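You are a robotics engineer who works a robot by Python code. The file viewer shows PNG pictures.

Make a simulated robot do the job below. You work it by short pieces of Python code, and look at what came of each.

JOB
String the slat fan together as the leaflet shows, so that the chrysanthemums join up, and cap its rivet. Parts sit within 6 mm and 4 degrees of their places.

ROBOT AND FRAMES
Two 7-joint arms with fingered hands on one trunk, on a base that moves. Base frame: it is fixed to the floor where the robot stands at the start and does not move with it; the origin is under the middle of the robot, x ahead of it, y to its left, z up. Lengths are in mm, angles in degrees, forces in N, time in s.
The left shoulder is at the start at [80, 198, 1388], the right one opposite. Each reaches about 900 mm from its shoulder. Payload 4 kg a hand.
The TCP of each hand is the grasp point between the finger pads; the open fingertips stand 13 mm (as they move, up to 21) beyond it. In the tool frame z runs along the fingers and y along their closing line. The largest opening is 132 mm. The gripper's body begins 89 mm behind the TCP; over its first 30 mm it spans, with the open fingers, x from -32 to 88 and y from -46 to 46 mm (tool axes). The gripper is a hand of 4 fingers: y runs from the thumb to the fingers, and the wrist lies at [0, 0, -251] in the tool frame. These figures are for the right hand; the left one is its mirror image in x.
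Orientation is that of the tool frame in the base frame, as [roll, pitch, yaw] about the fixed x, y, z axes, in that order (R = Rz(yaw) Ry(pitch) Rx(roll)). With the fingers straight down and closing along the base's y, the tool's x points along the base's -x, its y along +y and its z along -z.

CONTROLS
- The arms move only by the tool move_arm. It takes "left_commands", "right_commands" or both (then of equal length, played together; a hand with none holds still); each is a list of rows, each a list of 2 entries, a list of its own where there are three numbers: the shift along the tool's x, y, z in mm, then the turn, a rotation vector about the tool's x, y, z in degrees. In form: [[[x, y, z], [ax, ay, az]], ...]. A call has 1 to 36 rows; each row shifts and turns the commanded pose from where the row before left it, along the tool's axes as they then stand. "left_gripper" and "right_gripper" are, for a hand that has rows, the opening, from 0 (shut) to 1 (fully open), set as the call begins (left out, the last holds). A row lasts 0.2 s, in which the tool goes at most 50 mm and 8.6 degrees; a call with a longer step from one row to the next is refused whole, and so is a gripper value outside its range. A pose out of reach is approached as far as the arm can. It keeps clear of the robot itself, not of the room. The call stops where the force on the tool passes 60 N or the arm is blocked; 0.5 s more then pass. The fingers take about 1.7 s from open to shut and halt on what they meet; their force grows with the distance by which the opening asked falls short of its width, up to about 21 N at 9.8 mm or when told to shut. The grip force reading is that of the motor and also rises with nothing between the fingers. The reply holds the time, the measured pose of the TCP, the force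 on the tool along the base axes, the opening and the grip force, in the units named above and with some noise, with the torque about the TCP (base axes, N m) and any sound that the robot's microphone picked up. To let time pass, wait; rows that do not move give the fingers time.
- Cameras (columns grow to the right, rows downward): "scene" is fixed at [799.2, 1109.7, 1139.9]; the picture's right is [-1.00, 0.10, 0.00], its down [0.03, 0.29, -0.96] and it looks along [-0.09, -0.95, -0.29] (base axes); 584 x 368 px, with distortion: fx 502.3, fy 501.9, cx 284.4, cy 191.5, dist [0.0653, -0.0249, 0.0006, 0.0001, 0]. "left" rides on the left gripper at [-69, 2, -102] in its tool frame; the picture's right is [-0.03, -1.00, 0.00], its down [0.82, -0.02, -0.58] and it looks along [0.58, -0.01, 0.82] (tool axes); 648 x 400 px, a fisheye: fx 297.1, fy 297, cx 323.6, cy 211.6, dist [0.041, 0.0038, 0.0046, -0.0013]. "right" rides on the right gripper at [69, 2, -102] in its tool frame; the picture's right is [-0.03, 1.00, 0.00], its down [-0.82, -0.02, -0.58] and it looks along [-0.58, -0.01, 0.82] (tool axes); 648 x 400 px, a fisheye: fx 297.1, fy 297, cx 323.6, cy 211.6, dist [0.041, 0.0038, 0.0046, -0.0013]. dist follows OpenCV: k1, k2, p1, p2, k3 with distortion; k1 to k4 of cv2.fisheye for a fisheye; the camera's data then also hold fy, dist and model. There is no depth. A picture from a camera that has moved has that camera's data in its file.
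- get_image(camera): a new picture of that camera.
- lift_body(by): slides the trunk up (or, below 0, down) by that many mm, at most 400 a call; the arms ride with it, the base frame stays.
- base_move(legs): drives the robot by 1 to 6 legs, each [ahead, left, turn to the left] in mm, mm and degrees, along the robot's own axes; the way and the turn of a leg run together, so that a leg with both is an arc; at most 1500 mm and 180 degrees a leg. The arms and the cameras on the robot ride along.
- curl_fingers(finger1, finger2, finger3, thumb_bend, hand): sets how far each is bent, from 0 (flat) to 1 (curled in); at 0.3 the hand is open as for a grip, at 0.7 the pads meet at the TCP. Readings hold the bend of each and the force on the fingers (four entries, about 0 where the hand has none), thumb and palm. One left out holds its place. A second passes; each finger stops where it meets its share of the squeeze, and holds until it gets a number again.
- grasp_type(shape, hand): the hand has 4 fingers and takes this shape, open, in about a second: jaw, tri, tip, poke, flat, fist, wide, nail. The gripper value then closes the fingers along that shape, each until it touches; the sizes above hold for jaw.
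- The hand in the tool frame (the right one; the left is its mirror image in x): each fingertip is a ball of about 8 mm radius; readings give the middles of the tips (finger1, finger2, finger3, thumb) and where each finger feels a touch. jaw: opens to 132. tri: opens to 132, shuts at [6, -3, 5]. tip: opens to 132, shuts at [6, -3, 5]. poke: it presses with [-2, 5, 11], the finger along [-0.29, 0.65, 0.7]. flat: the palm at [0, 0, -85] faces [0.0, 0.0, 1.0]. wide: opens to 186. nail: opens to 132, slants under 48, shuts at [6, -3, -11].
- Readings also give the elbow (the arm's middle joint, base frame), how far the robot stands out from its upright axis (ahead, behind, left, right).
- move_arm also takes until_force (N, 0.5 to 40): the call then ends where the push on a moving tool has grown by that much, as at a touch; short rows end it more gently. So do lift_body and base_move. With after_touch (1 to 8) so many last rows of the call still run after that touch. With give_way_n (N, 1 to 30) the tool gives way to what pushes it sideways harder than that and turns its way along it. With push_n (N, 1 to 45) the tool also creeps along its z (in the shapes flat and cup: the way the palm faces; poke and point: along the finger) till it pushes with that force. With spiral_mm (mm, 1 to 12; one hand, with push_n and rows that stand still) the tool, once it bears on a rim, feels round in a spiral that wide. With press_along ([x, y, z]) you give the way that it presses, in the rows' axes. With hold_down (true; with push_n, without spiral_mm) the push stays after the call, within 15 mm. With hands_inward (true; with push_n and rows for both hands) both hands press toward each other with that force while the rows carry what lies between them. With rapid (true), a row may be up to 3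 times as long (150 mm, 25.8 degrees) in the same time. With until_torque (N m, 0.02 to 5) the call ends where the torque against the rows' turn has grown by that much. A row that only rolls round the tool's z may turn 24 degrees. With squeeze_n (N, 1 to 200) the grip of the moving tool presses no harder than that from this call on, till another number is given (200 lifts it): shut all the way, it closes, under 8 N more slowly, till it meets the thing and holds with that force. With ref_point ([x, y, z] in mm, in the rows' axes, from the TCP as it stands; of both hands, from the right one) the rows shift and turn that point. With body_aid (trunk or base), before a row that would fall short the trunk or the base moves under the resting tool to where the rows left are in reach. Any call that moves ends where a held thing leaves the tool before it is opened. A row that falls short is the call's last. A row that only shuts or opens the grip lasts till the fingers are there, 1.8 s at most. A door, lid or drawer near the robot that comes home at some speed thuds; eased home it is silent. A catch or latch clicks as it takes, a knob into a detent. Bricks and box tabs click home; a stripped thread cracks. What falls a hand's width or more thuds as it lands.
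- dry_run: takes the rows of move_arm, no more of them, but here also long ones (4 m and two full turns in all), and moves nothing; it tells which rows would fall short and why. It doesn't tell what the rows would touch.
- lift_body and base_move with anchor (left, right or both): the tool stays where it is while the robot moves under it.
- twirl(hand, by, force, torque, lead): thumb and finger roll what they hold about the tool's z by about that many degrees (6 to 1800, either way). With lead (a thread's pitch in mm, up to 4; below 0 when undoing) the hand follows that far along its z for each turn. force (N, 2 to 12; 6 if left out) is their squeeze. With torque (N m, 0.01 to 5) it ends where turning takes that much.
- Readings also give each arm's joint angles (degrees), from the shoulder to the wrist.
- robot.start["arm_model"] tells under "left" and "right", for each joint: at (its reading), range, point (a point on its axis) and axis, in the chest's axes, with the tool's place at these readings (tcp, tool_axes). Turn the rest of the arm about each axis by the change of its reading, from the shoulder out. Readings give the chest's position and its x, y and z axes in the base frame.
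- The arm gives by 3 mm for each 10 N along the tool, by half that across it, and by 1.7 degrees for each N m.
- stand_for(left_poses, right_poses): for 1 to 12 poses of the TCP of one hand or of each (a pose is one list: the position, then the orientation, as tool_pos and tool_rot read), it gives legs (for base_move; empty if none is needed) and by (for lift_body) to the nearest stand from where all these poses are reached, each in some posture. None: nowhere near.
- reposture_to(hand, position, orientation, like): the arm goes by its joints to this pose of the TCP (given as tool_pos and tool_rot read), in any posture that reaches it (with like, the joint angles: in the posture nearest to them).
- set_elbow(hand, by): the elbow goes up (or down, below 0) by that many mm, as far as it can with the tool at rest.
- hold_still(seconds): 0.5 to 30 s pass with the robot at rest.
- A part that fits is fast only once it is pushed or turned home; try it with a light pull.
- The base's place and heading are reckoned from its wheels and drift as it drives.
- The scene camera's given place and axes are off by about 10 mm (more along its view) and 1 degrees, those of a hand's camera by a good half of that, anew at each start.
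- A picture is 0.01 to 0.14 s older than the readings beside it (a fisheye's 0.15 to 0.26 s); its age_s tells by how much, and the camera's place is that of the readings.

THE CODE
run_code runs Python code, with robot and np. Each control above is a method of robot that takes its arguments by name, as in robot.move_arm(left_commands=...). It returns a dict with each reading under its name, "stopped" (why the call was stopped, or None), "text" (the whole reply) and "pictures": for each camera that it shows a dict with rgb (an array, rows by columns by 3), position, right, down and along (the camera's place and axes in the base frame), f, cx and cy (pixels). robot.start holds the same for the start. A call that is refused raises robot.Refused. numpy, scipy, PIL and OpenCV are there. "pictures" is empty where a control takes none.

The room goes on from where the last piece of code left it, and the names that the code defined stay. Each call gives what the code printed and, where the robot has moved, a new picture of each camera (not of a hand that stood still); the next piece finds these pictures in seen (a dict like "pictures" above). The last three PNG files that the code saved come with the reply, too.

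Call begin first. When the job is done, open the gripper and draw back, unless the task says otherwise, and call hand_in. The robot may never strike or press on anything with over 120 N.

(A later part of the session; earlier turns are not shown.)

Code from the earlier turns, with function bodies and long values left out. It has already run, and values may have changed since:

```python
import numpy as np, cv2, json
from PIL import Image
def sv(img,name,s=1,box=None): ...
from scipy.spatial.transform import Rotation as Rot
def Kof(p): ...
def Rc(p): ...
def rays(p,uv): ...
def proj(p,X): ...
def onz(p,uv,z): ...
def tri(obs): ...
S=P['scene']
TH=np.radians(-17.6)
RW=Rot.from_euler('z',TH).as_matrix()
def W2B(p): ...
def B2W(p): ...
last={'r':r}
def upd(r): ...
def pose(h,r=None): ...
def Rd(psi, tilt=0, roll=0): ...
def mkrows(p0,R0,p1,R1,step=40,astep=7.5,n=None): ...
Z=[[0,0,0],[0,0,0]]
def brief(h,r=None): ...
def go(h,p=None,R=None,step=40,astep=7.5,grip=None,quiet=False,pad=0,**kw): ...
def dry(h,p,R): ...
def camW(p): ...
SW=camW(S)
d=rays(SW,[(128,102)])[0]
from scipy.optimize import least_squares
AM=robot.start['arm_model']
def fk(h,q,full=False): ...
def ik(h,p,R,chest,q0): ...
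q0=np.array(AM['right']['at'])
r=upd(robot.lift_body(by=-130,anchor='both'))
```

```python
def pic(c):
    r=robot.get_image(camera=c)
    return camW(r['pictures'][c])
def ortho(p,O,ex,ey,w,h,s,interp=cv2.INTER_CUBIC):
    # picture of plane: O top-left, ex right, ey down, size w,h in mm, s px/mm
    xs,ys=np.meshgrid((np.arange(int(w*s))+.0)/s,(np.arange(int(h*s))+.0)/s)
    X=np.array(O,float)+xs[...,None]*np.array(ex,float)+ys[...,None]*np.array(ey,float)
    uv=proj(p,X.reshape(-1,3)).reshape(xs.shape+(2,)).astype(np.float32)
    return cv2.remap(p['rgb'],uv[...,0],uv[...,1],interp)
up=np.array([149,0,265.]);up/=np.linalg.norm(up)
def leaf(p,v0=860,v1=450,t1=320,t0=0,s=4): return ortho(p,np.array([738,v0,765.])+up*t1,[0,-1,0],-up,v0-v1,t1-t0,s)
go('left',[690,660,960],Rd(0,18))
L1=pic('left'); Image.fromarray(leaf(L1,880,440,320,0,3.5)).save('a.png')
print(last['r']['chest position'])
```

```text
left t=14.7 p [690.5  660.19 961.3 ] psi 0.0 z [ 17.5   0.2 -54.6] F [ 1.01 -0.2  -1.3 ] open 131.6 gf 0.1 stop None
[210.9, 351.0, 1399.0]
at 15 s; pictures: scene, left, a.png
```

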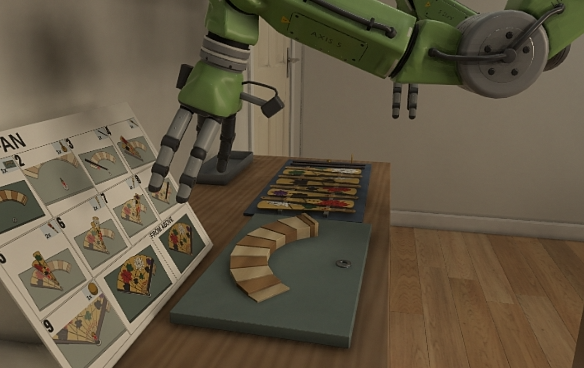

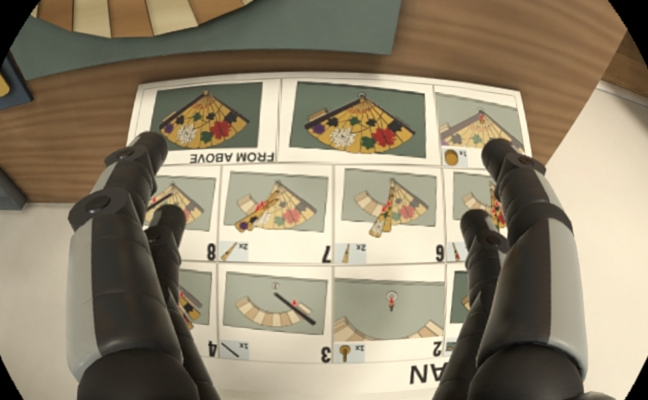

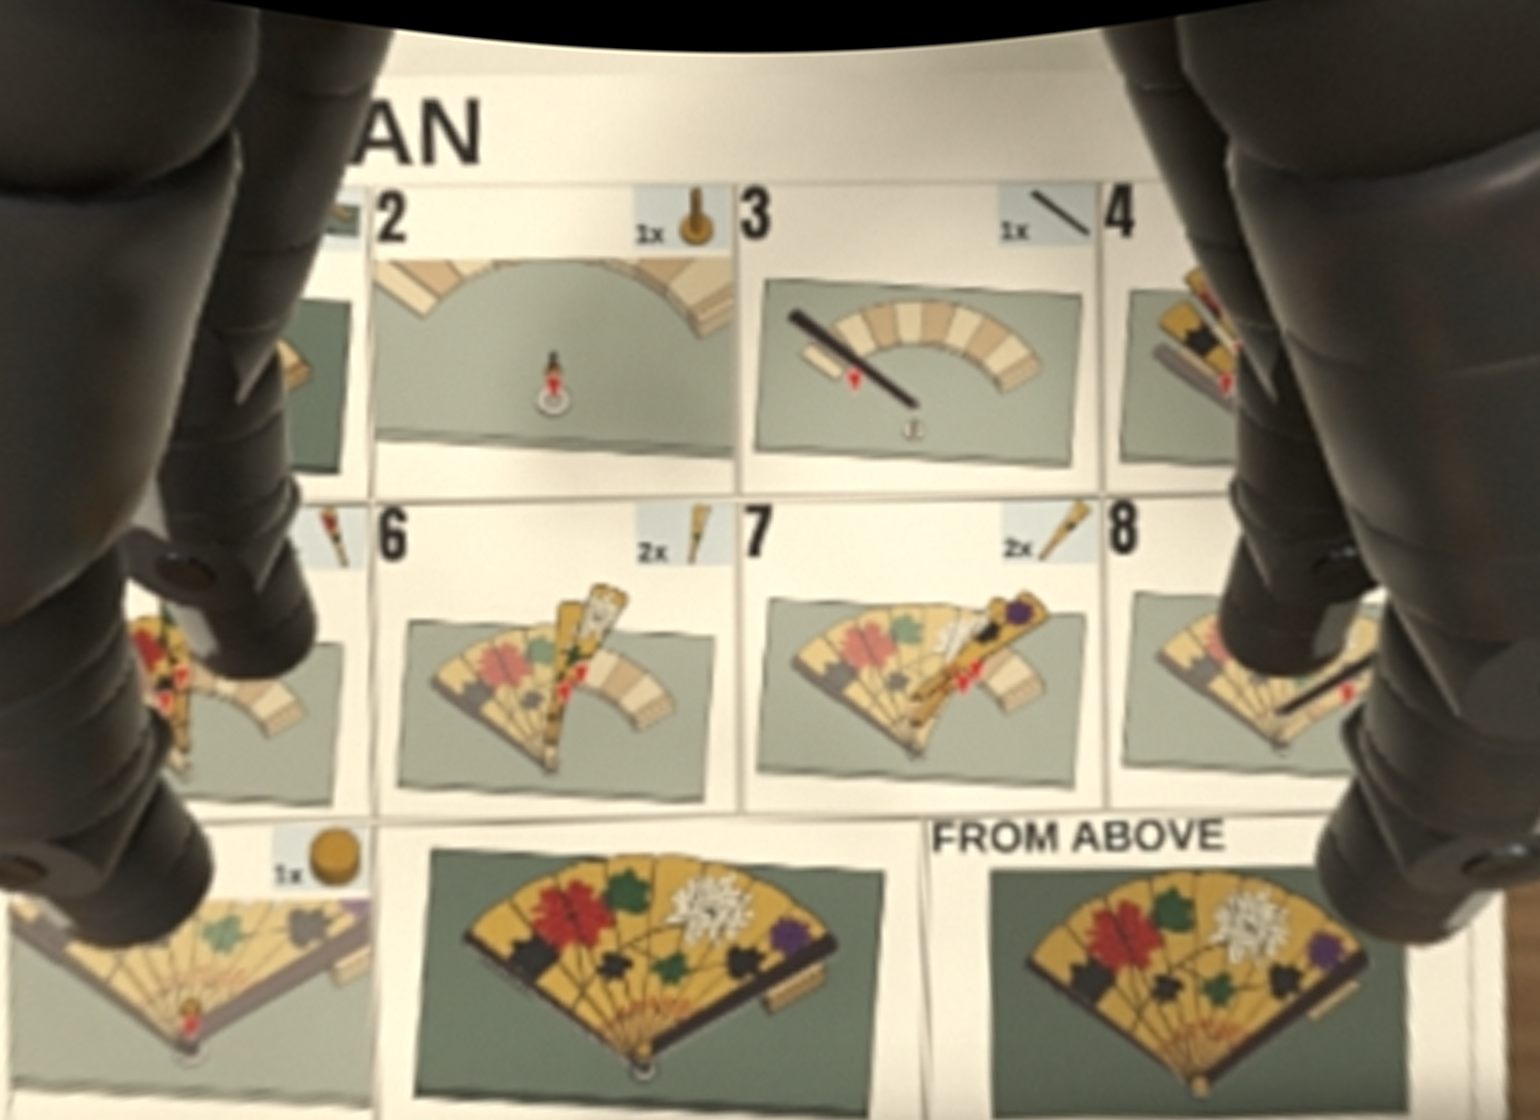

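```python
go('left',[715,560,880],Rd(0,10))
L2=pic('left'); Image.fromarray(leaf(L2,790,450,110,-15,5)).save('a.png')
go('left',[720,790,930],Rd(0,15))
L3=pic('left'); Image.fromarray(leaf(L3,900,700,310,-10,4)).save('b.png')
go('left',[720,520,960],Rd(0,18))
L4=pic('left'); Image.fromarray(leaf(L4,640,440,310,-10,4)).save('c.png')
```

```text
left t=16.1 p [714.27 559.15 877.7 ] psi -0.3 z [  9.9  -0.4 -56.4] F [-0.22  0.35  0.  ] open 131.6 gf 0.1 stop None
left t=17.9 p [716.68 792.29 930.  ] psi 0.3 z [ 14.7  -0.  -55.4] F [ 0.27 -0.86 -0.4 ] open 131.6 gf 0.1 stop None
left t=19.9 p [721.27 518.88 960.1 ] psi -0.0 z [ 17.8   0.3 -54.5] F [-0.28  0.23 -0.2 ] open 131.6 gf 0.1 stop None
at 20 s; pictures: scene, left, a.png, b.png, c.png
```

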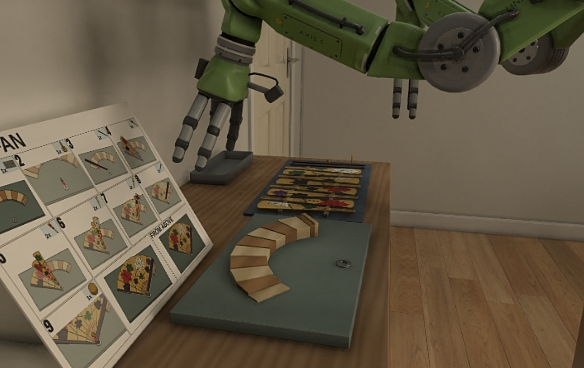

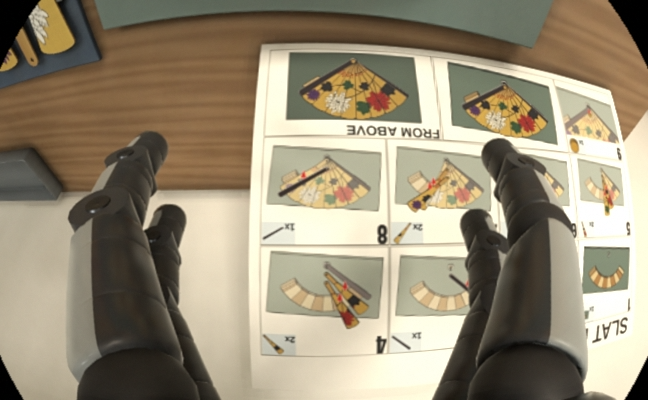

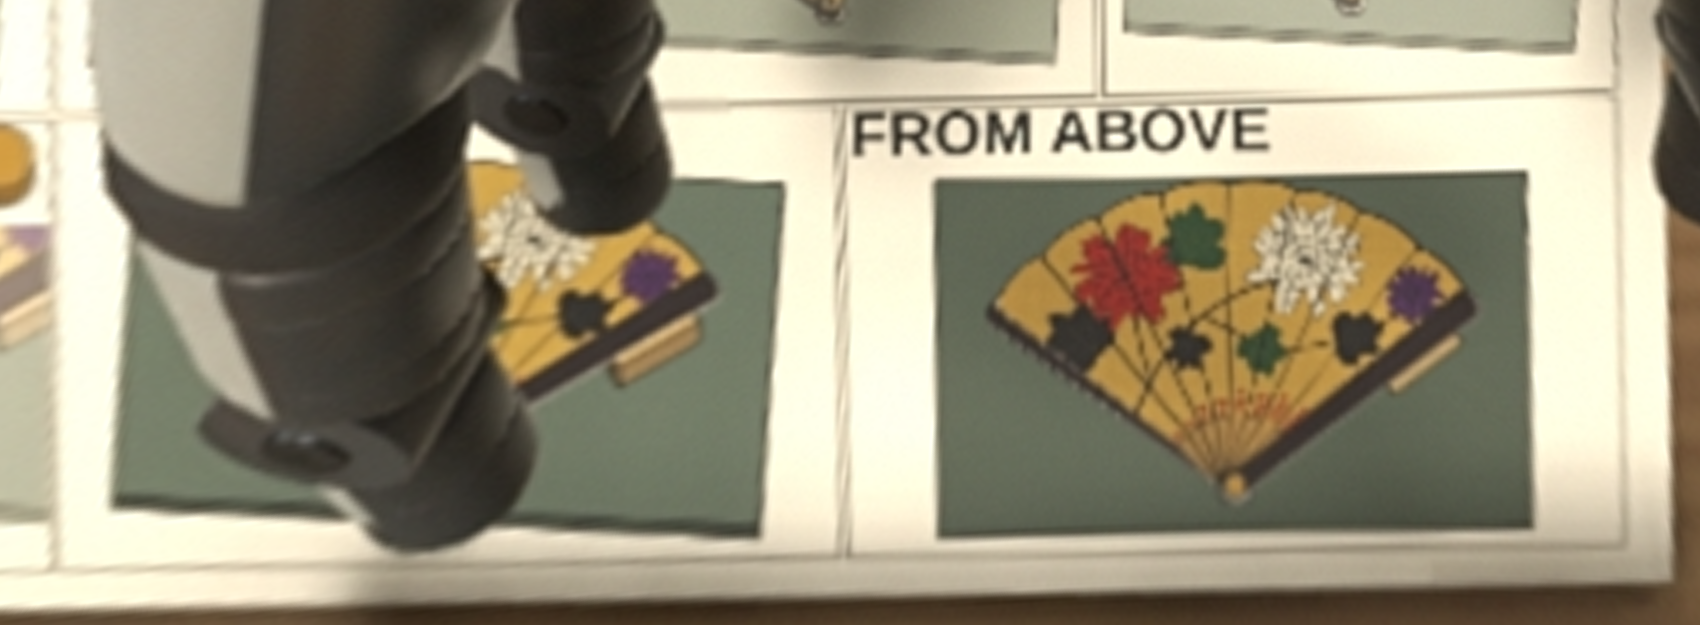

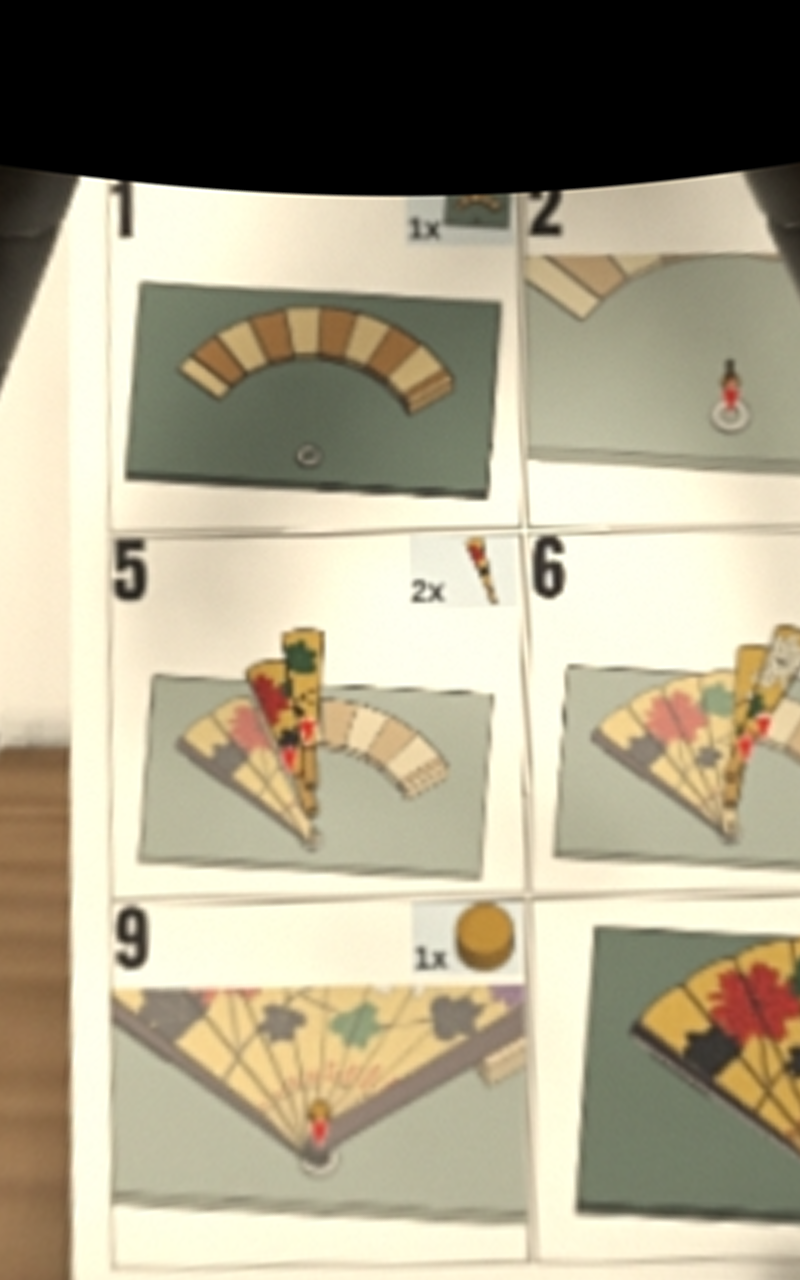

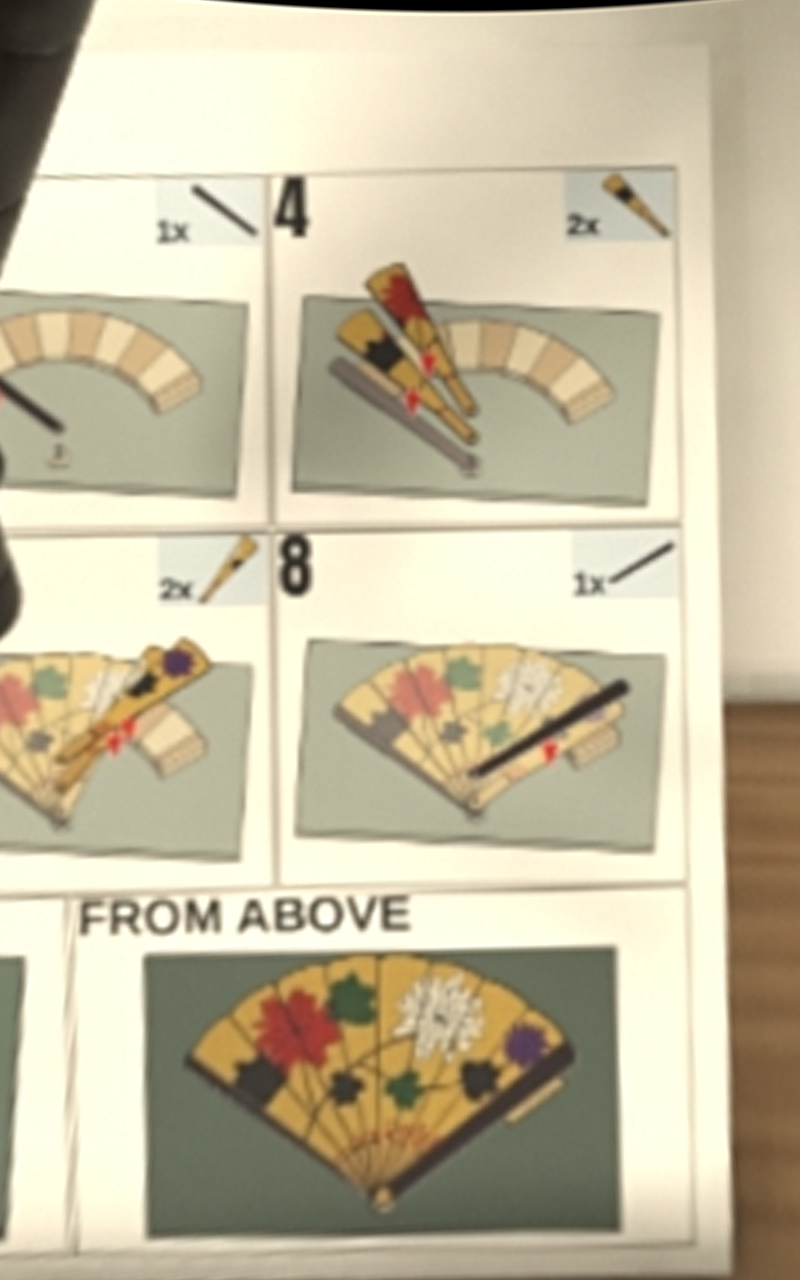

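```python
go('left',[540,560,960],Rd(0,0))
A=[];C=[]
for i in range(8):
    r=upd(robot.get_image(camera='left'))
    if i==0: print(r.keys())
    c=camW(r['pictures']['left']); C.append(np.r_[c['position'],c['along']*57.3,c['right']*57.3])
    if 'left_tool_pos' in r: A.append(np.r_[r['left_tool_pos'],r['left_tool_rot']])
print(np.array(A)); print(np.array(C))
r=upd(robot.hold_still(seconds=0.5))
print(r['text'])
```

```text
left t=21.4 p [540.11 559.82 960.5 ] psi -0.2 z [  0.3  -0.  -57.3] F [ 0.48  0.15 -1.  ] open 131.6 gf 0.0 stop None
dict_keys(['stopped', 'text', 'taken', 'pictures'])
[]
[[ 469.74  557.43 1062.     33.35    0.65  -46.58   -1.21   57.28   -0.07]
 [ 469.74  557.43 1062.     33.35    0.65  -46.58   -1.21   57.28   -0.07]
 [ 469.74  557.43 1062.     33.35    0.65  -46.58   -1.21   57.28   -0.07]
 [ 469.74  557.43 1062.     33.35    0.65  -46.58   -1.21   57.28   -0.07]
 [ 469.74  557.43 1062.     33.35    0.65  -46.58   -1.21   57.28   -0.07]
 [ 469.74  557.43 1062.     33.35    0.65  -46.58   -1.21   57.28   -0.07]
 [ 469.74  557.43 1062.     33.35    0.65  -46.58   -1.21   57.28   -0.07]
 [ 469.74  557.43 1062.     33.35    0.65  -46.58   -1.21   57.28   -0.07]]
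time: 21.9
left_tool_pos: [685.2, 370.1, 960.8]
left_tool_rot: [-180.0, 0.0, -17.8]
left_wrist_force: [-0.1, -0.3, -0.3]
left_mean force: [0.0, -0.25, 0.01]
left_torque: [0.01, -0.02, 0.0]
left_opening: 131.6
left_gripper_force: 0.0
left_shape: jaw
left_bend: [0.3, 0.3, 0.3, 0.3]
left_finger forces: [0.0, 0.1, 0.1, 0.0, 0.1, 0.1]
left_fingertips: [[-17.3, 73.5, 4.6], [18.2, 74.5, 4.2], [18.3, -74.3, 5.4], [-18.3, -73.3, 4.8]]
left_joint angles: [-5.5, -16.6, 50.8, 80.7, 115.2, 153.5, 30.5]
left_elbow: [416.2, 487.9, 1119.1]
right_tool_pos: [386.0, -101.5, 970.5]
right_tool_rot: [-179.9, -0.1, 162.3]
right_wrist_force: [0.2, 0.1, -0.2]
right_mean force: [-0.32, 0.09, -0.14]
right_torque: [-0.01, 0.01, 0.02]
right_opening: 131.8
right_gripper_force: 0.0
right_shape: jaw
right_bend: [0.3, 0.3, 0.3, 0.3]
right_finger forces: [0.0, 0.0, 0.1, 0.1, 0.0, 0.1]
right_fingertips: [[17.6, 73.9, 5.8], [-17.8, 73.6, 5.4], [-18.2, -74.2, 5.0], [17.5, -74.0, 4.2]]
right_joint angles: [38.8, -35.6, 58.8, 93.2, 111.1, 158.1, -17.7]
right_elbow: [225.0, 138.3, 1117.9]
trunk travel left (down, up): [-805.0, 35.0]
robot x, y, heading: [208.3, 352.6, -17.7]
stands out: [508.0, 275.0, 275.0, 463.0]
chest position: [210.6, 351.8, 1395.8]
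chest axes: [[0.9526, -0.3041, -0.0011], [0.3041, 0.9526, 0.0003], [0.0009, -0.0006, 1.0]]
at 22 s; pictures: scene, left
```

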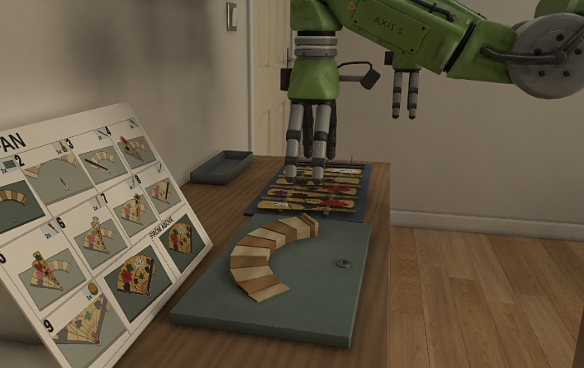

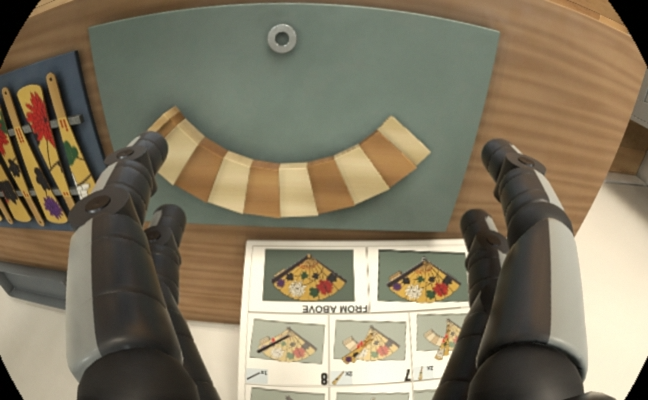

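```python
A=[];C=[]
for i in range(8):
    r=upd(robot.hold_still(seconds=0.5)); p,R=pose('left')
    c=pic('left'); C.append(np.r_[c['position'],c['along']*57.3,c['right']*57.3])
    A.append(np.r_[p,r['left_tool_rot'],R.T@(c['position']-p),R.T@c['along']*57.3,R.T@c['right']*57.3])
print(np.array(A)); print(np.array(C))
r=upd(robot.lift_body(by=-100,anchor='both')); print(r['text'])
```

```text
[[ 540.2   559.22  960.9  -180.      0.    -17.8   -67.89    2.47 -100.5    33.07   -0.74   46.79   -1.34  -57.28    0.05]
 [ 539.98  559.25  961.   -180.      0.    -17.8   -67.8     2.44 -100.5    33.08   -0.73   46.78   -1.34  -57.28    0.05]
 [ 539.88  559.22  961.1  -180.      0.    -17.8   -67.83    2.35 -100.5    33.09   -0.73   46.77   -1.33  -57.29    0.05]
 [ 539.98  559.25  961.1  -180.      0.    -17.8   -67.89    2.47 -100.4    33.09   -0.74   46.77   -1.33  -57.29    0.05]
 [ 539.98  559.25  961.1  -180.      0.    -17.8   -67.89    2.47 -100.4    33.09   -0.74   46.77   -1.33  -57.29    0.05]
 [ 539.98  559.25  961.1  -180.      0.    -17.8   -67.89    2.47 -100.4    33.09   -0.74   46.77   -1.33  -57.29    0.05]
 [ 539.98  559.25  961.1  -180.      0.    -17.8   -67.89    2.47 -100.4    33.09   -0.74   46.78   -1.33  -57.29    0.05]
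 [ 539.98  559.25  961.1  -180.      0.    -17.8   -67.89    2.47 -100.4    33.09   -0.74   46.78   -1.33  -57.29    0.05]]
[[ 472.29  556.98 1061.4    33.07    0.62  -46.79   -1.14   57.29   -0.05]
 [ 472.17  557.04 1061.5    33.08    0.62  -46.78   -1.14   57.29   -0.05]
 [ 472.04  557.11 1061.6    33.09    0.61  -46.77   -1.13   57.29   -0.05]
 [ 472.07  557.01 1061.5    33.09    0.62  -46.77   -1.13   57.29   -0.05]
 [ 472.07  557.01 1061.5    33.09    0.62  -46.77   -1.13   57.29   -0.05]
 [ 472.07  557.01 1061.5    33.09    0.62  -46.77   -1.13   57.29   -0.05]
 [ 472.07  557.01 1061.5    33.09    0.62  -46.78   -1.13   57.29   -0.05]
 [ 472.07  557.01 1061.5    33.09    0.62  -46.78   -1.13   57.29   -0.05]]
time: 27.9
left_tool_pos: [684.8, 371.1, 961.4]
left_tool_rot: [-180.0, 0.0, -17.8]
left_wrist_force: [0.3, -0.5, 0.7]
left_torque: [-0.01, -0.02, 0.01]
left_opening: 131.6
left_gripper_force: 0.1
left_shape: jaw
left_bend: [0.3, 0.3, 0.3, 0.3]
left_finger forces: [0.0, 0.0, 0.1, 0.1, 0.0, 0.1]
left_fingertips: [[-17.3, 73.5, 4.6], [18.2, 74.5, 4.2], [18.3, -74.3, 5.4], [-18.3, -73.3, 4.8]]
left_joint angles: [-5.4, -16.0, 50.6, 81.8, 111.5, 157.7, 26.8]
left_elbow: [417.2, 483.3, 1107.4]
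right_tool_pos: [387.1, -101.5, 970.8]
right_tool_rot: [180.0, -0.1, 162.4]
right_wrist_force: [-0.1, 0.0, 0.4]
right_torque: [-0.02, -0.02, 0.01]
right_opening: 131.8
right_gripper_force: 0.1
right_shape: jaw
right_bend: [0.3, 0.3, 0.3, 0.3]
right_finger forces: [0.1, 0.0, 0.0, 0.0, 0.0, 0.1]
right_fingertips: [[17.6, 73.9, 5.8], [-17.8, 73.6, 5.4], [-18.2, -74.2, 5.0], [17.5, -74.0, 4.2]]
right_joint angles: [38.8, -35.8, 59.9, 93.4, 107.5, 162.1, -21.3]
right_elbow: [225.5, 132.9, 1113.8]
right hand out of reach, approached as far as the arm can: row 1
trunk travel left (down, up): [-798.0, 42.0]
robot x, y, heading: [208.3, 352.6, -17.7]
stands out: [507.0, 275.0, 275.0, 463.0]
chest position: [210.5, 351.8, 1388.3]
chest axes: [[0.9526, -0.3041, -0.0013], [0.3041, 0.9526, 0.0004], [0.0011, -0.0007, 1.0]]
at 28 s; pictures: scene
```

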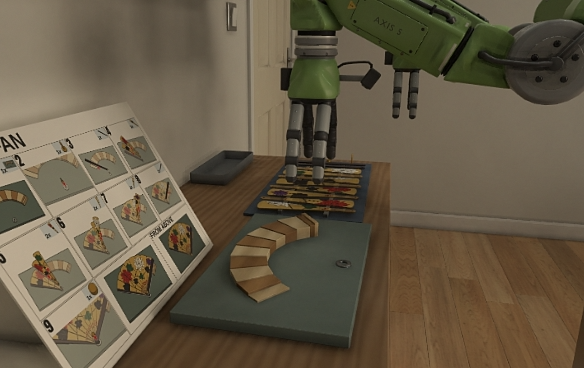

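```python
print(B2W(last['r']['chest position']))
def zrange(h,uv,ch,R,q0):
    ok=[z for z in range(770,1001,20) if ik(h,[uv[0],uv[1],z],R,np.array(ch,float),q0)[1]<0.5]
    return (ok[0],ok[-1]) if ok else None
q0=np.array([0,10,35,60,125,140,40.])
for cz in (1270,1300,1330):
    print(cz,[(uv,zrange('right',uv,[94,399,cz],Rd(180),q0)) for uv in ([535,-214],[560,0],[690,-100],[690,260],[560,200],[490,537],[560,640],[560,430])])
```

```text
[  94.27  398.98 1388.3 ]
1270 [([535, -214], (770, 990)), ([560, 0], (770, 970)), ([690, -100], (790, 990)), ([690, 260], (770, 990)), ([560, 200], (770, 930)), ([490, 537], (770, 990)), ([560, 640], (770, 990)), ([560, 430], (770, 990))]
1300 [([535, -214], (770, 990)), ([560, 0], (770, 990)), ([690, -100], (810, 990)), ([690, 260], (770, 990)), ([560, 200], (770, 970)), ([490, 537], (770, 990)), ([560, 640], (790, 990)), ([560, 430], (770, 990))]
1330 [([535, -214], (770, 990)), ([560, 0], (770, 990)), ([690, -100], (850, 990)), ([690, 260], (770, 990)), ([560, 200], (770, 990)), ([490, 537], (770, 990)), ([560, 640], (810, 990)), ([560, 430], (770, 990))]
at 28 s; pictures: none, as the robot has not moved
```

```python
go('left',[520,720,980],Rd(0,0))
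r=upd(robot.lift_body(by=-110)); print(r['stopped'],r['chest position'])
# dead reckoning of the commanded pose
cmd={h:pose(h) for h in('left','right')}
res={h:[] for h in cmd}
def mv(h,p=None,R=None,step=40,astep=7.5,grip=None,quiet=False,pad=0,**kw):
    p0,R0=cmd[h]
    p=p0 if p is None else np.array(p,float); R=R0 if R is None else R
    rows=mkrows(p0,R0,p,R,step,astep)+[Z]*pad
    while rows:
        a={h+'_commands':rows[:36]}; rows=rows[36:]
        if grip is not None: a[h+'_gripper']=grip
        r=upd(robot.move_arm(**a,**kw))
        if r['stopped'] or 'out of reach' in r['text']: break
    pm,Rm=pose(h)
    if r['stopped'] or 'out of reach' in r['text'] or 'push_n' in kw:
        cmd[h]=(pm,Rm); print('cmd reset', [l for l in r['text'].split('\n') if 'reach' in l])
    else: cmd[h]=(p,R)
    e=np.r_[pm-p,np.degrees(Rot.from_matrix(Rm@R.T).as_rotvec())]; res[h].append(e)
    if not quiet: print(h,'t=%.0f'%r['time'],'p',pm,'err',e,'F',B2W(r[h+'_wrist_force']),'op',r[h+'_opening'],'gf',r[h+'_gripper_force'],'stop',r['stopped'],'chest',r['chest position'][2])
    return r
VR=[]
def shot(h,L=None):
    c=pic(h); c['tcp']=cmd[h]; c['meas']=pose(h); c['hand']=h
    if L is not None: L.append(c)
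    return c
for u,v,z,psi,t in [(520,-190,880,180,0),(560,-100,880,180,0),(580,0,880,180,0),(580,100,880,180,0),(580,200,880,180,0)]:
    mv('right',[u,v,z],Rd(psi,t),pad=2); shot('right',VR)
def top(p,z,u0,u1,v0,v1,s): # up = +u, left = +v
    return ortho(p,[u1,v1,z],[0,-1,0],[-1,0,0],v1-v0,u1-u0,s)
Image.fromarray(np.hstack([top(c,780,470,760,c['tcp'][0][1]-90,c['tcp'][0][1]+90,3) for c in VR[::-1][:3]])).save('a.png')
Image.fromarray(np.hstack([top(c,780,470,760,c['tcp'][0][1]-90,c['tcp'][0][1]+90,3) for c in VR[::-1][3:]])).save('b.png')
```

```text
left t=30.0 p [520.36 719.63 979.4 ] psi -0.2 z [  0.    0.  -57.3] F [0.41 0.03 0.6 ] open 131.6 gf 0.0 stop None
None [210.5, 352.5, 1293.1]
right t=34 p [ 516.47 -189.82  881.4 ] err [-3.53  0.18  1.4  -0.1   0.1   0.  ] F [-0.94  0.65 -0.3 ] op 131.8 gf 0.1 stop None chest 1304.4
right t=36 p [ 559.42 -100.66  879.8 ] err [-0.58 -0.66 -0.2  -0.1   0.1   0.  ] F [0.14 0.88 0.6 ] op 131.8 gf 0.0 stop None chest 1299.8
right t=37 p [581.08  -0.94 878.3 ] err [ 1.08 -0.94 -1.7  -0.1   0.1   0.  ] F [0.32 0.31 0.2 ] op 131.8 gf 0.0 stop None chest 1296.0
right t=38 p [579.34 100.79 880.2 ] err [-0.66  0.79  0.2  -0.1   0.1   0.  ] F [-0.19  0.26 -0.1 ] op 131.8 gf 0.1 stop None chest 1307.4
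right t=40 p [580.39 201.   880.2 ] err [ 0.39  1.    0.2  -0.1   0.1   0.  ] F [ 0.06 -0.19  0.9 ] op 131.8 gf 0.0 stop None chest 1305.2
at 40 s; pictures: scene, right, left, a.png, b.png
```

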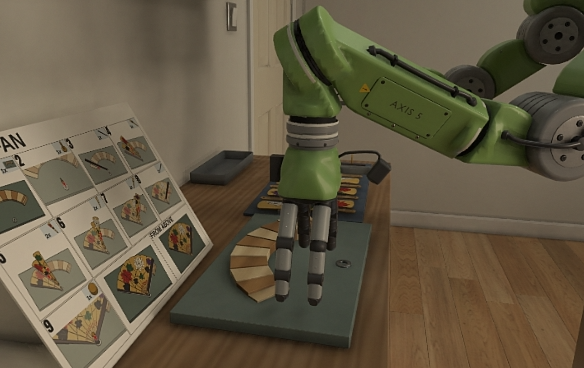

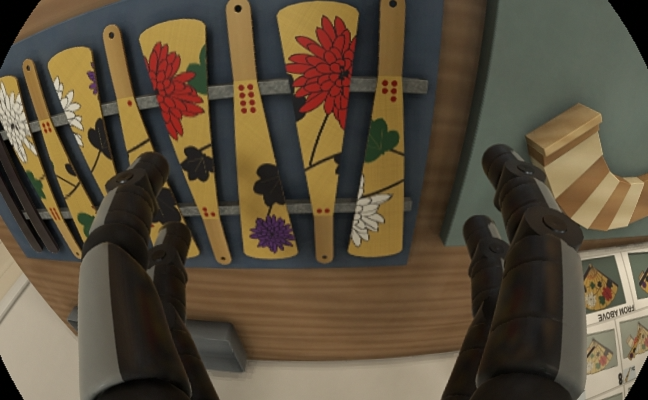

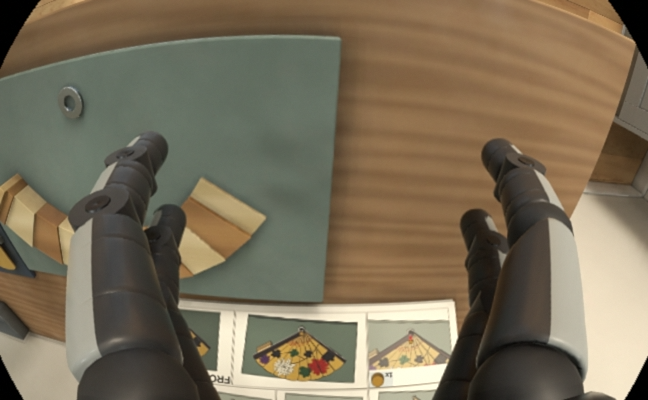

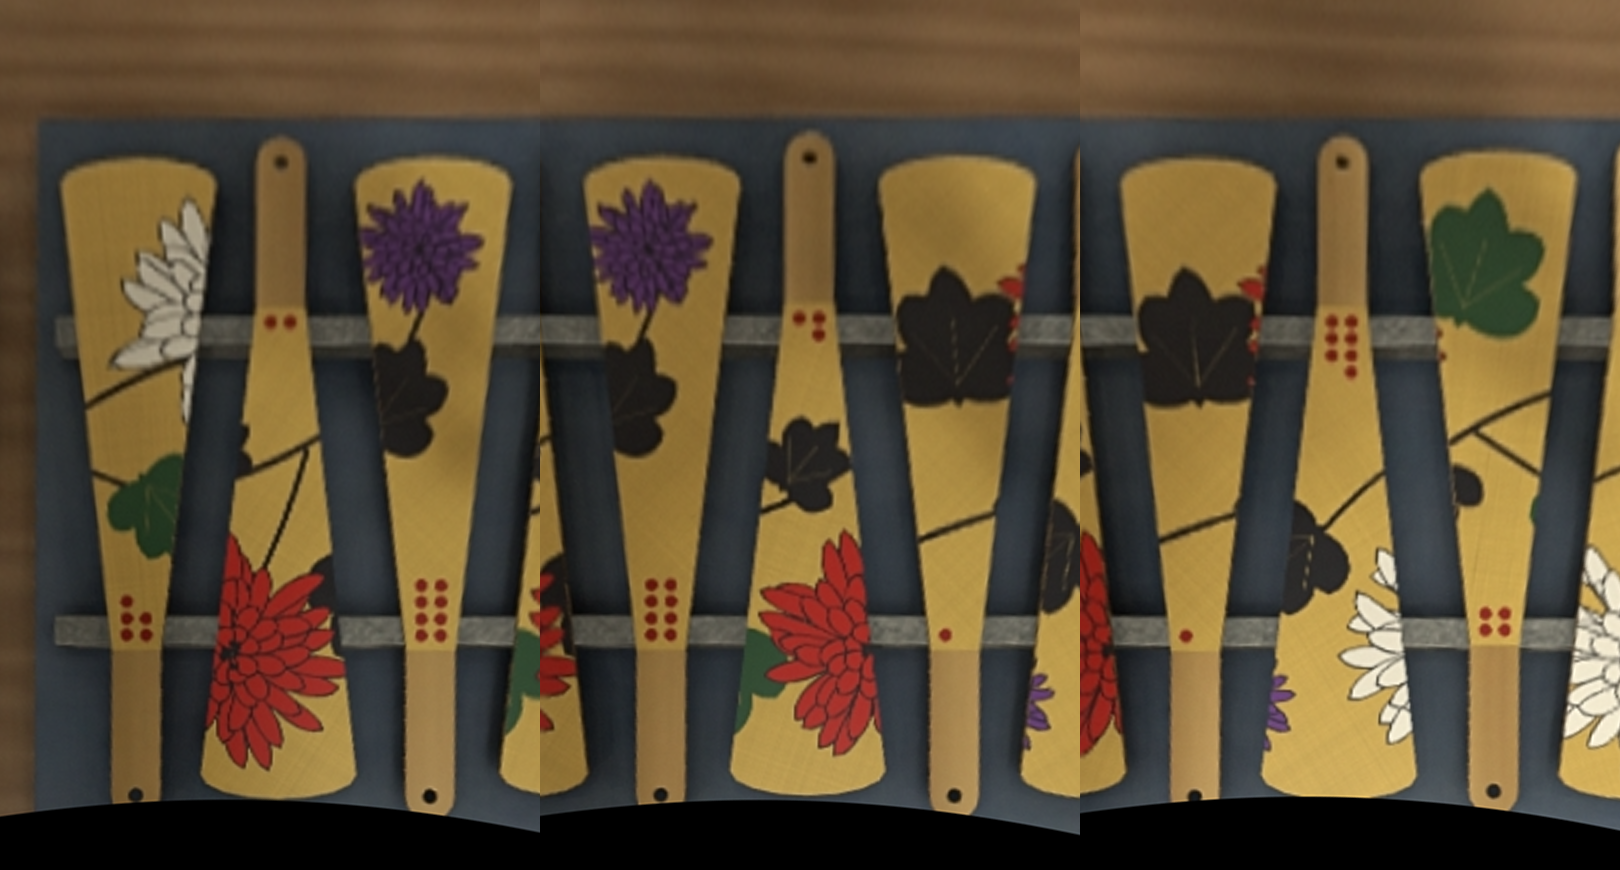

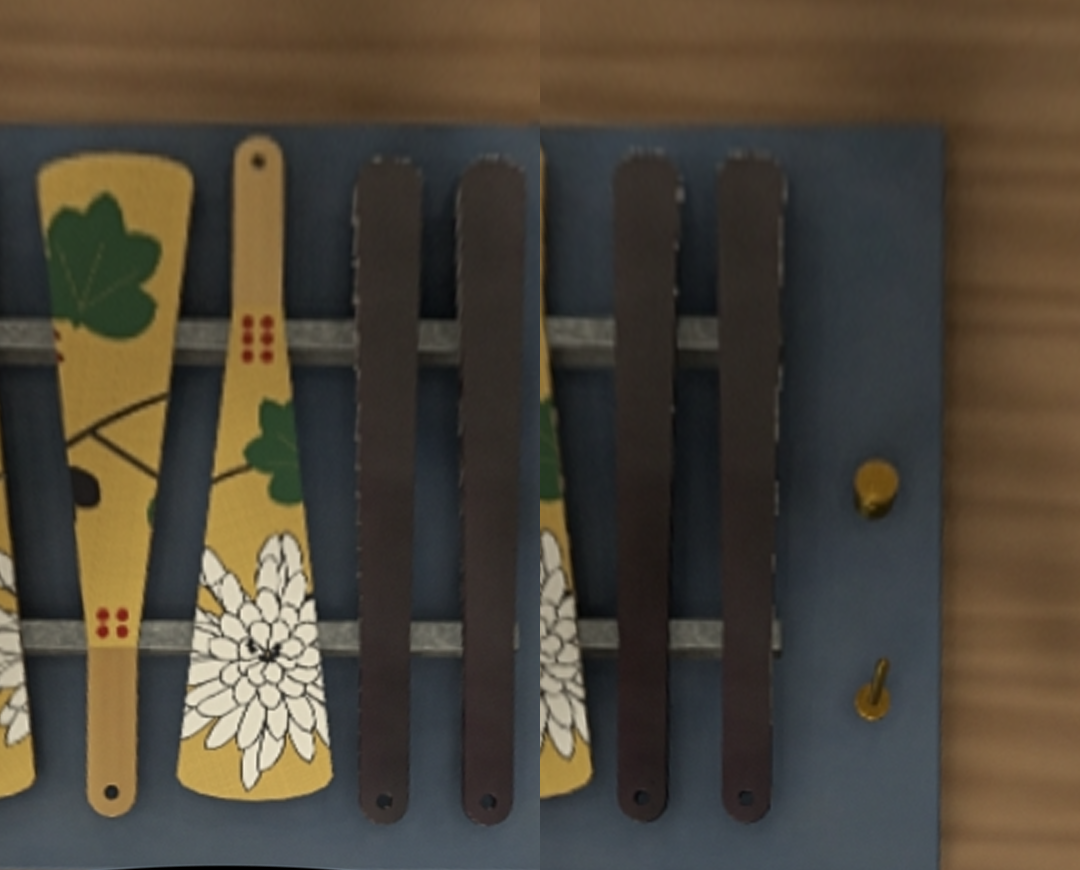

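```python
for u,v,z,psi,t,ro in [(540,170,830,180,0,0),(540,60,830,180,0,0),(560,80,900,180,20,0),(600,100,850,135,0,0),(600,120,850,100,0,0),(600,80,860,180,-15,0),(600,60,850,225,0,0),(600,60,850,270,0,0),(620,80,850,315,0,0),(660,150,840,355,0,0),(660,50,880,355,15,0),(660,-60,840,350,0,0),(600,-60,850,270,0,12),(560,-60,850,180,0,-12),(540,-50,825,180,0,0)]:
    R=Rd(psi,t,ro)
    mv('right',[u,v,z],R,pad=2); shot('right',VR)
print(last['r']['right_joint angles'])
```

```text
right t=41 p [541.3  170.77 830.9 ] err [ 1.3   0.77  0.9  -0.1   0.1   0.  ] F [ 0.06 -0.19 -0.3 ] op 131.8 gf 0.1 stop None chest 1305.2
right t=42 p [539.82  58.36 830.7 ] err [-0.18 -1.64  0.7   0.    0.1   0.  ] F [ 0.31 -0.64 -0.4 ] op 131.8 gf 0.0 stop None chest 1302.0
right t=44 p [560.31  79.75 900.7 ] err [ 0.31 -0.25  0.7  -0.09  0.   -0.07] F [-0.2  -0.38  0.  ] op 131.8 gf 0.0 stop None chest 1310.0
right t=46 p [598.66 100.73 849.8 ] err [-1.34  0.73 -0.2   0.14 -0.   -0.1 ] F [-0.01 -0.63  0.9 ] op 131.8 gf 0.1 stop None chest 1307.9
right t=47 p [598.5  119.77 850.7 ] err [-1.5  -0.23  0.7   0.05  0.31 -0.1 ] F [-0.23 -0.28 -0.6 ] op 131.8 gf 0.1 stop None chest 1307.9
right t=50 p [599.93  78.89 861.  ] err [-0.07 -1.11  1.    0.1  -0.1   0.03] F [-0.71 -0.75  0.4 ] op 131.8 gf 0.0 stop None chest 1307.9
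right t=52 p [600.22  60.1  850.  ] err [ 0.22  0.1   0.    0.07  0.21 -0.  ] F [0.16 0.16 0.3 ] op 131.8 gf 0.0 stop None chest 1307.9
right t=54 p [599.    58.98 849.6 ] err [-1.   -1.02 -0.4   0.1   0.4  -0.1 ] F [ 0.85 -0.04  0.2 ] op 131.8 gf 0.1 stop None chest 1310.8
right t=56 p [620.59  79.57 850.1 ] err [ 0.59 -0.43  0.1   0.14  0.28  0.  ] F [-0.33 -0.63  0.5 ] op 131.8 gf 0.0 stop None chest 1310.8
right t=57 p [661.56 149.85 841.  ] err [ 1.56 -0.15  1.   -0.11 -0.09 -0.2 ] F [-0.16 -0.16 -0.1 ] op 131.8 gf 0.0 stop None chest 1309.3
right t=59 p [662.14  49.11 880.  ] err [ 2.14 -0.89  0.    0.1   0.09  0.03] F [0.29 0.41 0.1 ] op 131.8 gf 0.0 stop None chest 1306.4
right t=60 p [658.63 -61.53 840.8 ] err [-1.37 -1.53  0.8   0.25  0.26 -0.1 ] F [ 0.42  0.66 -0.2 ] op 131.8 gf 0.0 stop None chest 1304.8
right t=63 p [600.04 -61.02 848.3 ] err [ 0.04 -1.02 -1.7  -0.1   0.3  -0.1 ] F [-0.35  0.1   0.1 ] op 131.8 gf 0.1 stop None chest 1300.6
right t=66 p [559.93 -59.27 848.7 ] err [-0.07  0.73 -1.3   0.3  -0.1   0.1 ] F [-0.66  0.42  0.8 ] op 131.8 gf 0.1 stop None chest 1300.6
right t=68 p [540.01 -50.38 823.2 ] err [ 0.01 -0.38 -1.8   0.3  -0.2   0.1 ] F [-0.19 -0.06  1.1 ] op 131.8 gf 0.2 stop None chest 1296.7
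[34.4, 1.2, 39.7, 65.2, 130.1, 134.8, 5.3]
at 67 s; pictures: scene, right
```

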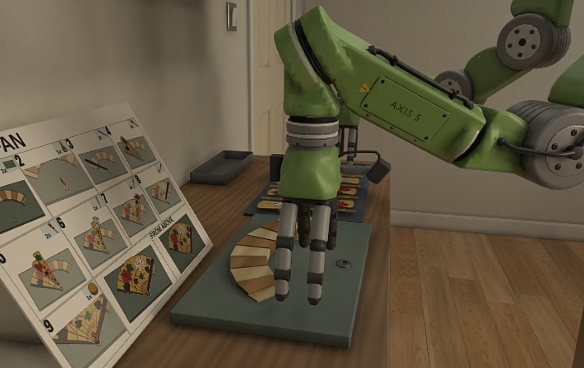

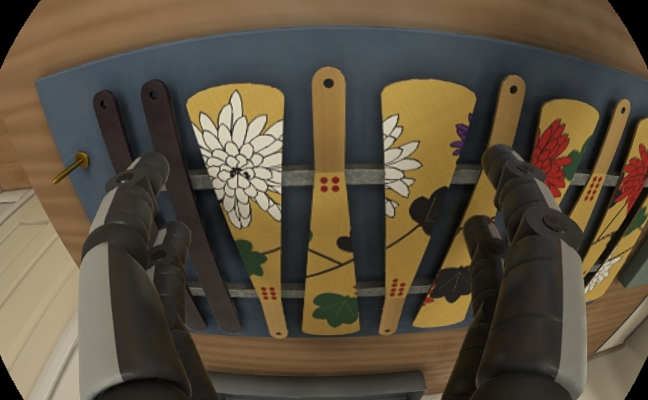

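```python
def fingermask(c):
    m=np.ones(c['rgb'].shape[:2],np.uint8)*255
    if c['hand']=='right':
        cv2.fillPoly(m,[np.array([(70,400),(75,220),(105,165),(150,143),(178,160),(170,212),(198,225),(195,320),(228,400)]),np.array([(435,400),(465,320),(455,220),(478,205),(474,150),(500,137),(550,165),(592,225),(595,400)])],0)
    else:
        cv2.fillPoly(m,[np.array([(60,400),(62,200),(100,150),(150,123),(175,145),(165,198),(193,210),(190,310),(226,400)]),np.array([(430,400),(462,310),(452,215),(480,200),(474,145),(498,130),(550,160),(590,225),(598,400)])],0)
    yy,xx=np.mgrid[:400,:648]; m[np.hypot(xx-323.6,yy-211.6)>325]=0
    m[:3]=0;m[-3:]=0
    return m
def patch(c,X,half,s,mask=False):
    q=c
    if mask: q=dict(c); q['rgb']=c['mask']
    return ortho(q,[X[0]+half,X[1]+half,X[2]],[0,-1,0],[-1,0,0],2*half+1/s*1.01,2*half+1/s*1.01,s,cv2.INTER_LINEAR if mask else cv2.INTER_CUBIC)
def gray(im): return cv2.cvtColor(im,cv2.COLOR_RGB2GRAY).astype(np.float32)
def match(t,im):
    m=cv2.matchTemplate(im,t,cv2.TM_CCOEFF_NORMED); _,v,_,(x,y)=cv2.minMaxLoc(m)
    if x in(0,m.shape[1]-1) or y in(0,m.shape[0]-1): return 0,0,0
    dx=.5*(m[y,x-1]-m[y,x+1])/(m[y,x-1]-2*m[y,x]+m[y,x+1]); dy=.5*(m[y-1,x]-m[y+1,x])/(m[y-1,x]-2*m[y,x]+m[y+1,x])
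    return v,x+dx-(m.shape[1]-1)/2,y+dy-(m.shape[0]-1)/2
for c in VR: c['mask']=fingermask(c)
def tracks(V,refs,z0,srch=6,use=lambda c:c):
    T=[]
    for ri,(u0,u1,v0,v1) in refs:
        c=use(V[ri]); im=top(c,z0,u0,u1,v0,v1,3); hsv=cv2.cvtColor(im,cv2.COLOR_RGB2HSV)
        bg=((hsv[...,0]>85)&(hsv[...,0]<125)&(hsv[...,1]>40))
        bg=cv2.morphologyEx(bg.astype(np.uint8),cv2.MORPH_OPEN,np.ones((5,5)))
        ok=(cv2.dilate(bg,np.ones((33,33)))==0).astype(np.uint8)
        ok[:, :]&=(cv2.blur(hsv[...,2],(25,25))>70).astype(np.uint8)
        f=cv2.goodFeaturesToTrack(gray(im),40,0.05,30,mask=ok,blockSize=11)
        for x,y in f.reshape(-1,2):
            X=np.array([u1-y/3,v1-x/3,z0])
            if patch(c,X,5,3,True).min()<255: continue
            t=gray(patch(c,X,5,3)); obs=[]
            for j,cj in enumerate(V):
                cj=use(cj); d=X-cj['position']
                if np.linalg.norm(d)>270 or -d[2]/np.linalg.norm(d)<0.62: continue
                if patch(cj,X,7,1,True).min()<255: continue
                v,dx,dy=match(t,gray(patch(cj,X,5+srch,3)))
                if v>0.85: obs.append((j,proj(cj,X+[-dy/3,-dx/3,0])[0]))
            if len(obs)>=3: T.append((X,obs))
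    return T
refs=[(1,(495,705,-130,-30)),(2,(495,705,-40,50)),(3,(495,705,50,150)),(4,(495,705,150,265))]
T=tracks(VR,refs,780)
print(len(T),np.bincount([j for X,o in T for j,_ in o]))
def nominal(c):
    p,R=c['meas']; return np.r_[R.T@(c['position']-p)],Rc(c)@R
N=[nominal(c) for c in VR]
print(np.mean([n[0] for n in N],0),np.std([n[0] for n in N],0)); Rn=Rot.from_matrix([n[1] for n in N]).mean().as_matrix(); print(np.round(Rn,4).tolist())
print(np.degrees(np.std([Rot.from_matrix(n[1]@Rn.T).as_rotvec() for n in N],0)))
```

```text
118 [18 46 76 76 60 60 53 45 55 53 71 54 57 70 53 40 34 52 61 48]
[  69.32    1.85 -102.91] [1.15 0.96 0.9 ]
[[-0.0262, 0.9997, -0.0004], [-0.8163, -0.0216, -0.5772], [-0.577, -0.0148, 0.8166]]
[0.08 0.07 0.1 ]
at 67 s; pictures: none, as the robot has not moved
```

```python
from scipy.sparse import lil_matrix
CAL={'right':(np.array([69,2,-102.]),Rn.copy())}
def withpose(c,p,R,cal):
    q=dict(c); q['position']=p+R@cal[0]; M=cal[1]@R.T; q['right'],q['down'],q['along']=M; return q
def BA(V,T,cal0,sp=0.6,sr=0.15,flat=True):
    nv=len(V); npt=len(T)
    oj=np.array([j for X,o in T for j,_ in o]); oi=np.array([i for i,(X,o) in enumerate(T) for _ in o]); ouv=np.array([u for X,o in T for _,u in o])
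    def unpack(x):
        cal=(cal0[0]+x[:3],Rot.from_rotvec(np.radians(x[3:6])).as_matrix()@cal0[1])
        D=x[6:6+6*nv].reshape(-1,6); X=x[6+6*nv:].reshape(-1,3); return cal,D,X
    def cams(cal,D): return [withpose(c,c['tcp'][0]+D[j,:3],Rot.from_rotvec(np.radians(D[j,3:])).as_matrix()@c['tcp'][1],cal) for j,c in enumerate(V)]
    def f(x):
        cal,D,X=unpack(x); e=np.zeros((len(oj),2))
        for j,q in enumerate(cams(cal,D)):
            k=oj==j
            if k.any(): e[k]=proj(q,X[oi[k]])-ouv[k]
        return np.r_[e.ravel()/0.25,(D/np.r_[[sp]*3,[sr]*3]).ravel(),x[:3]/6,x[3:6]/0.7]
    x0=np.r_[np.zeros(6+6*nv),np.array([X for X,o in T]).ravel()]
    Sp=lil_matrix((len(oj)*2+6*nv+6,len(x0)),dtype=int)
    for k in range(len(oj)):
        Sp[2*k:2*k+2,:6]=1; Sp[2*k:2*k+2,6+6*oj[k]:12+6*oj[k]]=1; Sp[2*k:2*k+2,6+6*nv+3*oi[k]:9+6*nv+3*oi[k]]=1
    for k in range(6*nv): Sp[2*len(oj)+k,6+k]=1
    for k in range(6): Sp[2*len(oj)+6*nv+k,k]=1
    from scipy.optimize._numdiff import approx_derivative,group_columns
    g=group_columns(Sp); x=x0.copy()
    for it in range(8):
        e=f(x); J=approx_derivative(f,x,method='2-point',sparsity=(Sp,g),abs_step=1e-4).toarray()
        w=np.ones(len(e)); n=2*len(oj); w[:n]=1/np.sqrt(np.maximum(1,np.abs(e[:n])/(2 if it>1 else 20))**1.5)
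        Jw=J*w[:,None]; H=Jw.T@Jw; x=x-np.linalg.solve(H+1e-9*np.eye(len(x)),Jw.T@(e*w))
    e=f(x); cal,D,X=unpack(x)
    print('rms px',np.sqrt(np.mean(e[:n]**2))*.25,'med',np.median(np.abs(e[:n]))*.25,'cal',x[:6],'sd',np.sqrt(np.diag(np.linalg.inv(H))[:6]))
    return cal,D,X,cams(cal,D)
cal,D,X,CR=BA(VR,T,CAL['right'])
print(np.c_[D,np.array([c['meas'][0]-c['tcp'][0] for c in VR])])
A=np.c_[np.ones(len(X)),X[:,0]-600,X[:,1]]; co=np.linalg.lstsq(A,X[:,2],rcond=None)[0]; print(co*[1,1000,1000],np.std(A@co-X[:,2]))
```

```text
rms px 0.3605602634908651 med 0.05581894797796849 cal [-1.74 -1.94  5.69 -0.08 -0.5   0.1 ] sd [0.24 0.24 1.11 0.04 0.06 0.08]
[[-1.01  0.42  0.16  0.06  0.09  0.05 -3.53  0.18  1.4 ]
 [ 0.08  0.5   0.11 -0.1  -0.01 -0.08 -0.58 -0.66 -0.2 ]
 [ 1.54  0.61 -1.29 -0.25  0.04 -0.08  1.08 -0.94 -1.7 ]
 [-0.51  2.58 -1.07 -0.18  0.03 -0.04 -0.66  0.79  0.2 ]
 [-0.28  0.82  1.3   0.01  0.1  -0.01  0.39  1.    0.2 ]
 [-0.3  -0.7   0.68  0.03 -0.04  0.02  1.3   0.77  0.9 ]
 [-1.23 -2.34  0.03  0.06  0.01 -0.04 -0.18 -1.64  0.7 ]
 [ 1.14 -0.82  0.48 -0.18 -0.13 -0.05  0.31 -0.25  0.7 ]
 [-0.39  0.32  0.99  0.07 -0.07  0.12 -1.34  0.73 -0.2 ]
 [-0.92  0.16  0.19 -0.01  0.09 -0.09 -1.5  -0.23  0.7 ]
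 [ 0.38 -1.31  0.6  -0.02 -0.2   0.13 -0.07 -1.11  1.  ]
 [ 0.88 -0.07  0.28 -0.11  0.1  -0.08  0.22  0.1   0.  ]
 [-0.01 -0.56 -0.7  -0.02  0.31  0.03 -1.   -1.02 -0.4 ]
 [-0.33 -0.21 -0.27 -0.02  0.15  0.04  0.59 -0.43  0.1 ]
 [ 0.28  0.04  0.28 -0.19 -0.23 -0.24  1.56 -0.15  1.  ]
 [ 0.88 -0.07  1.42  0.12 -0.11  0.09  2.14 -0.89  0.  ]
 [-1.26 -0.94 -0.14  0.09  0.13 -0.01 -1.37 -1.53  0.8 ]
 [ 0.33  0.71 -0.52 -0.05  0.03  0.03  0.04 -1.02 -1.7 ]
 [ 0.66 -0.01 -1.38  0.15 -0.09  0.21 -0.07  0.73 -1.3 ]
 [ 0.05  0.87 -1.16 -0.03 -0.15  0.07  0.01 -0.38 -1.8 ]]
[776.95   1.51  -2.47] 0.3166067600599022
at 67 s; pictures: none, as the robot has not moved
```

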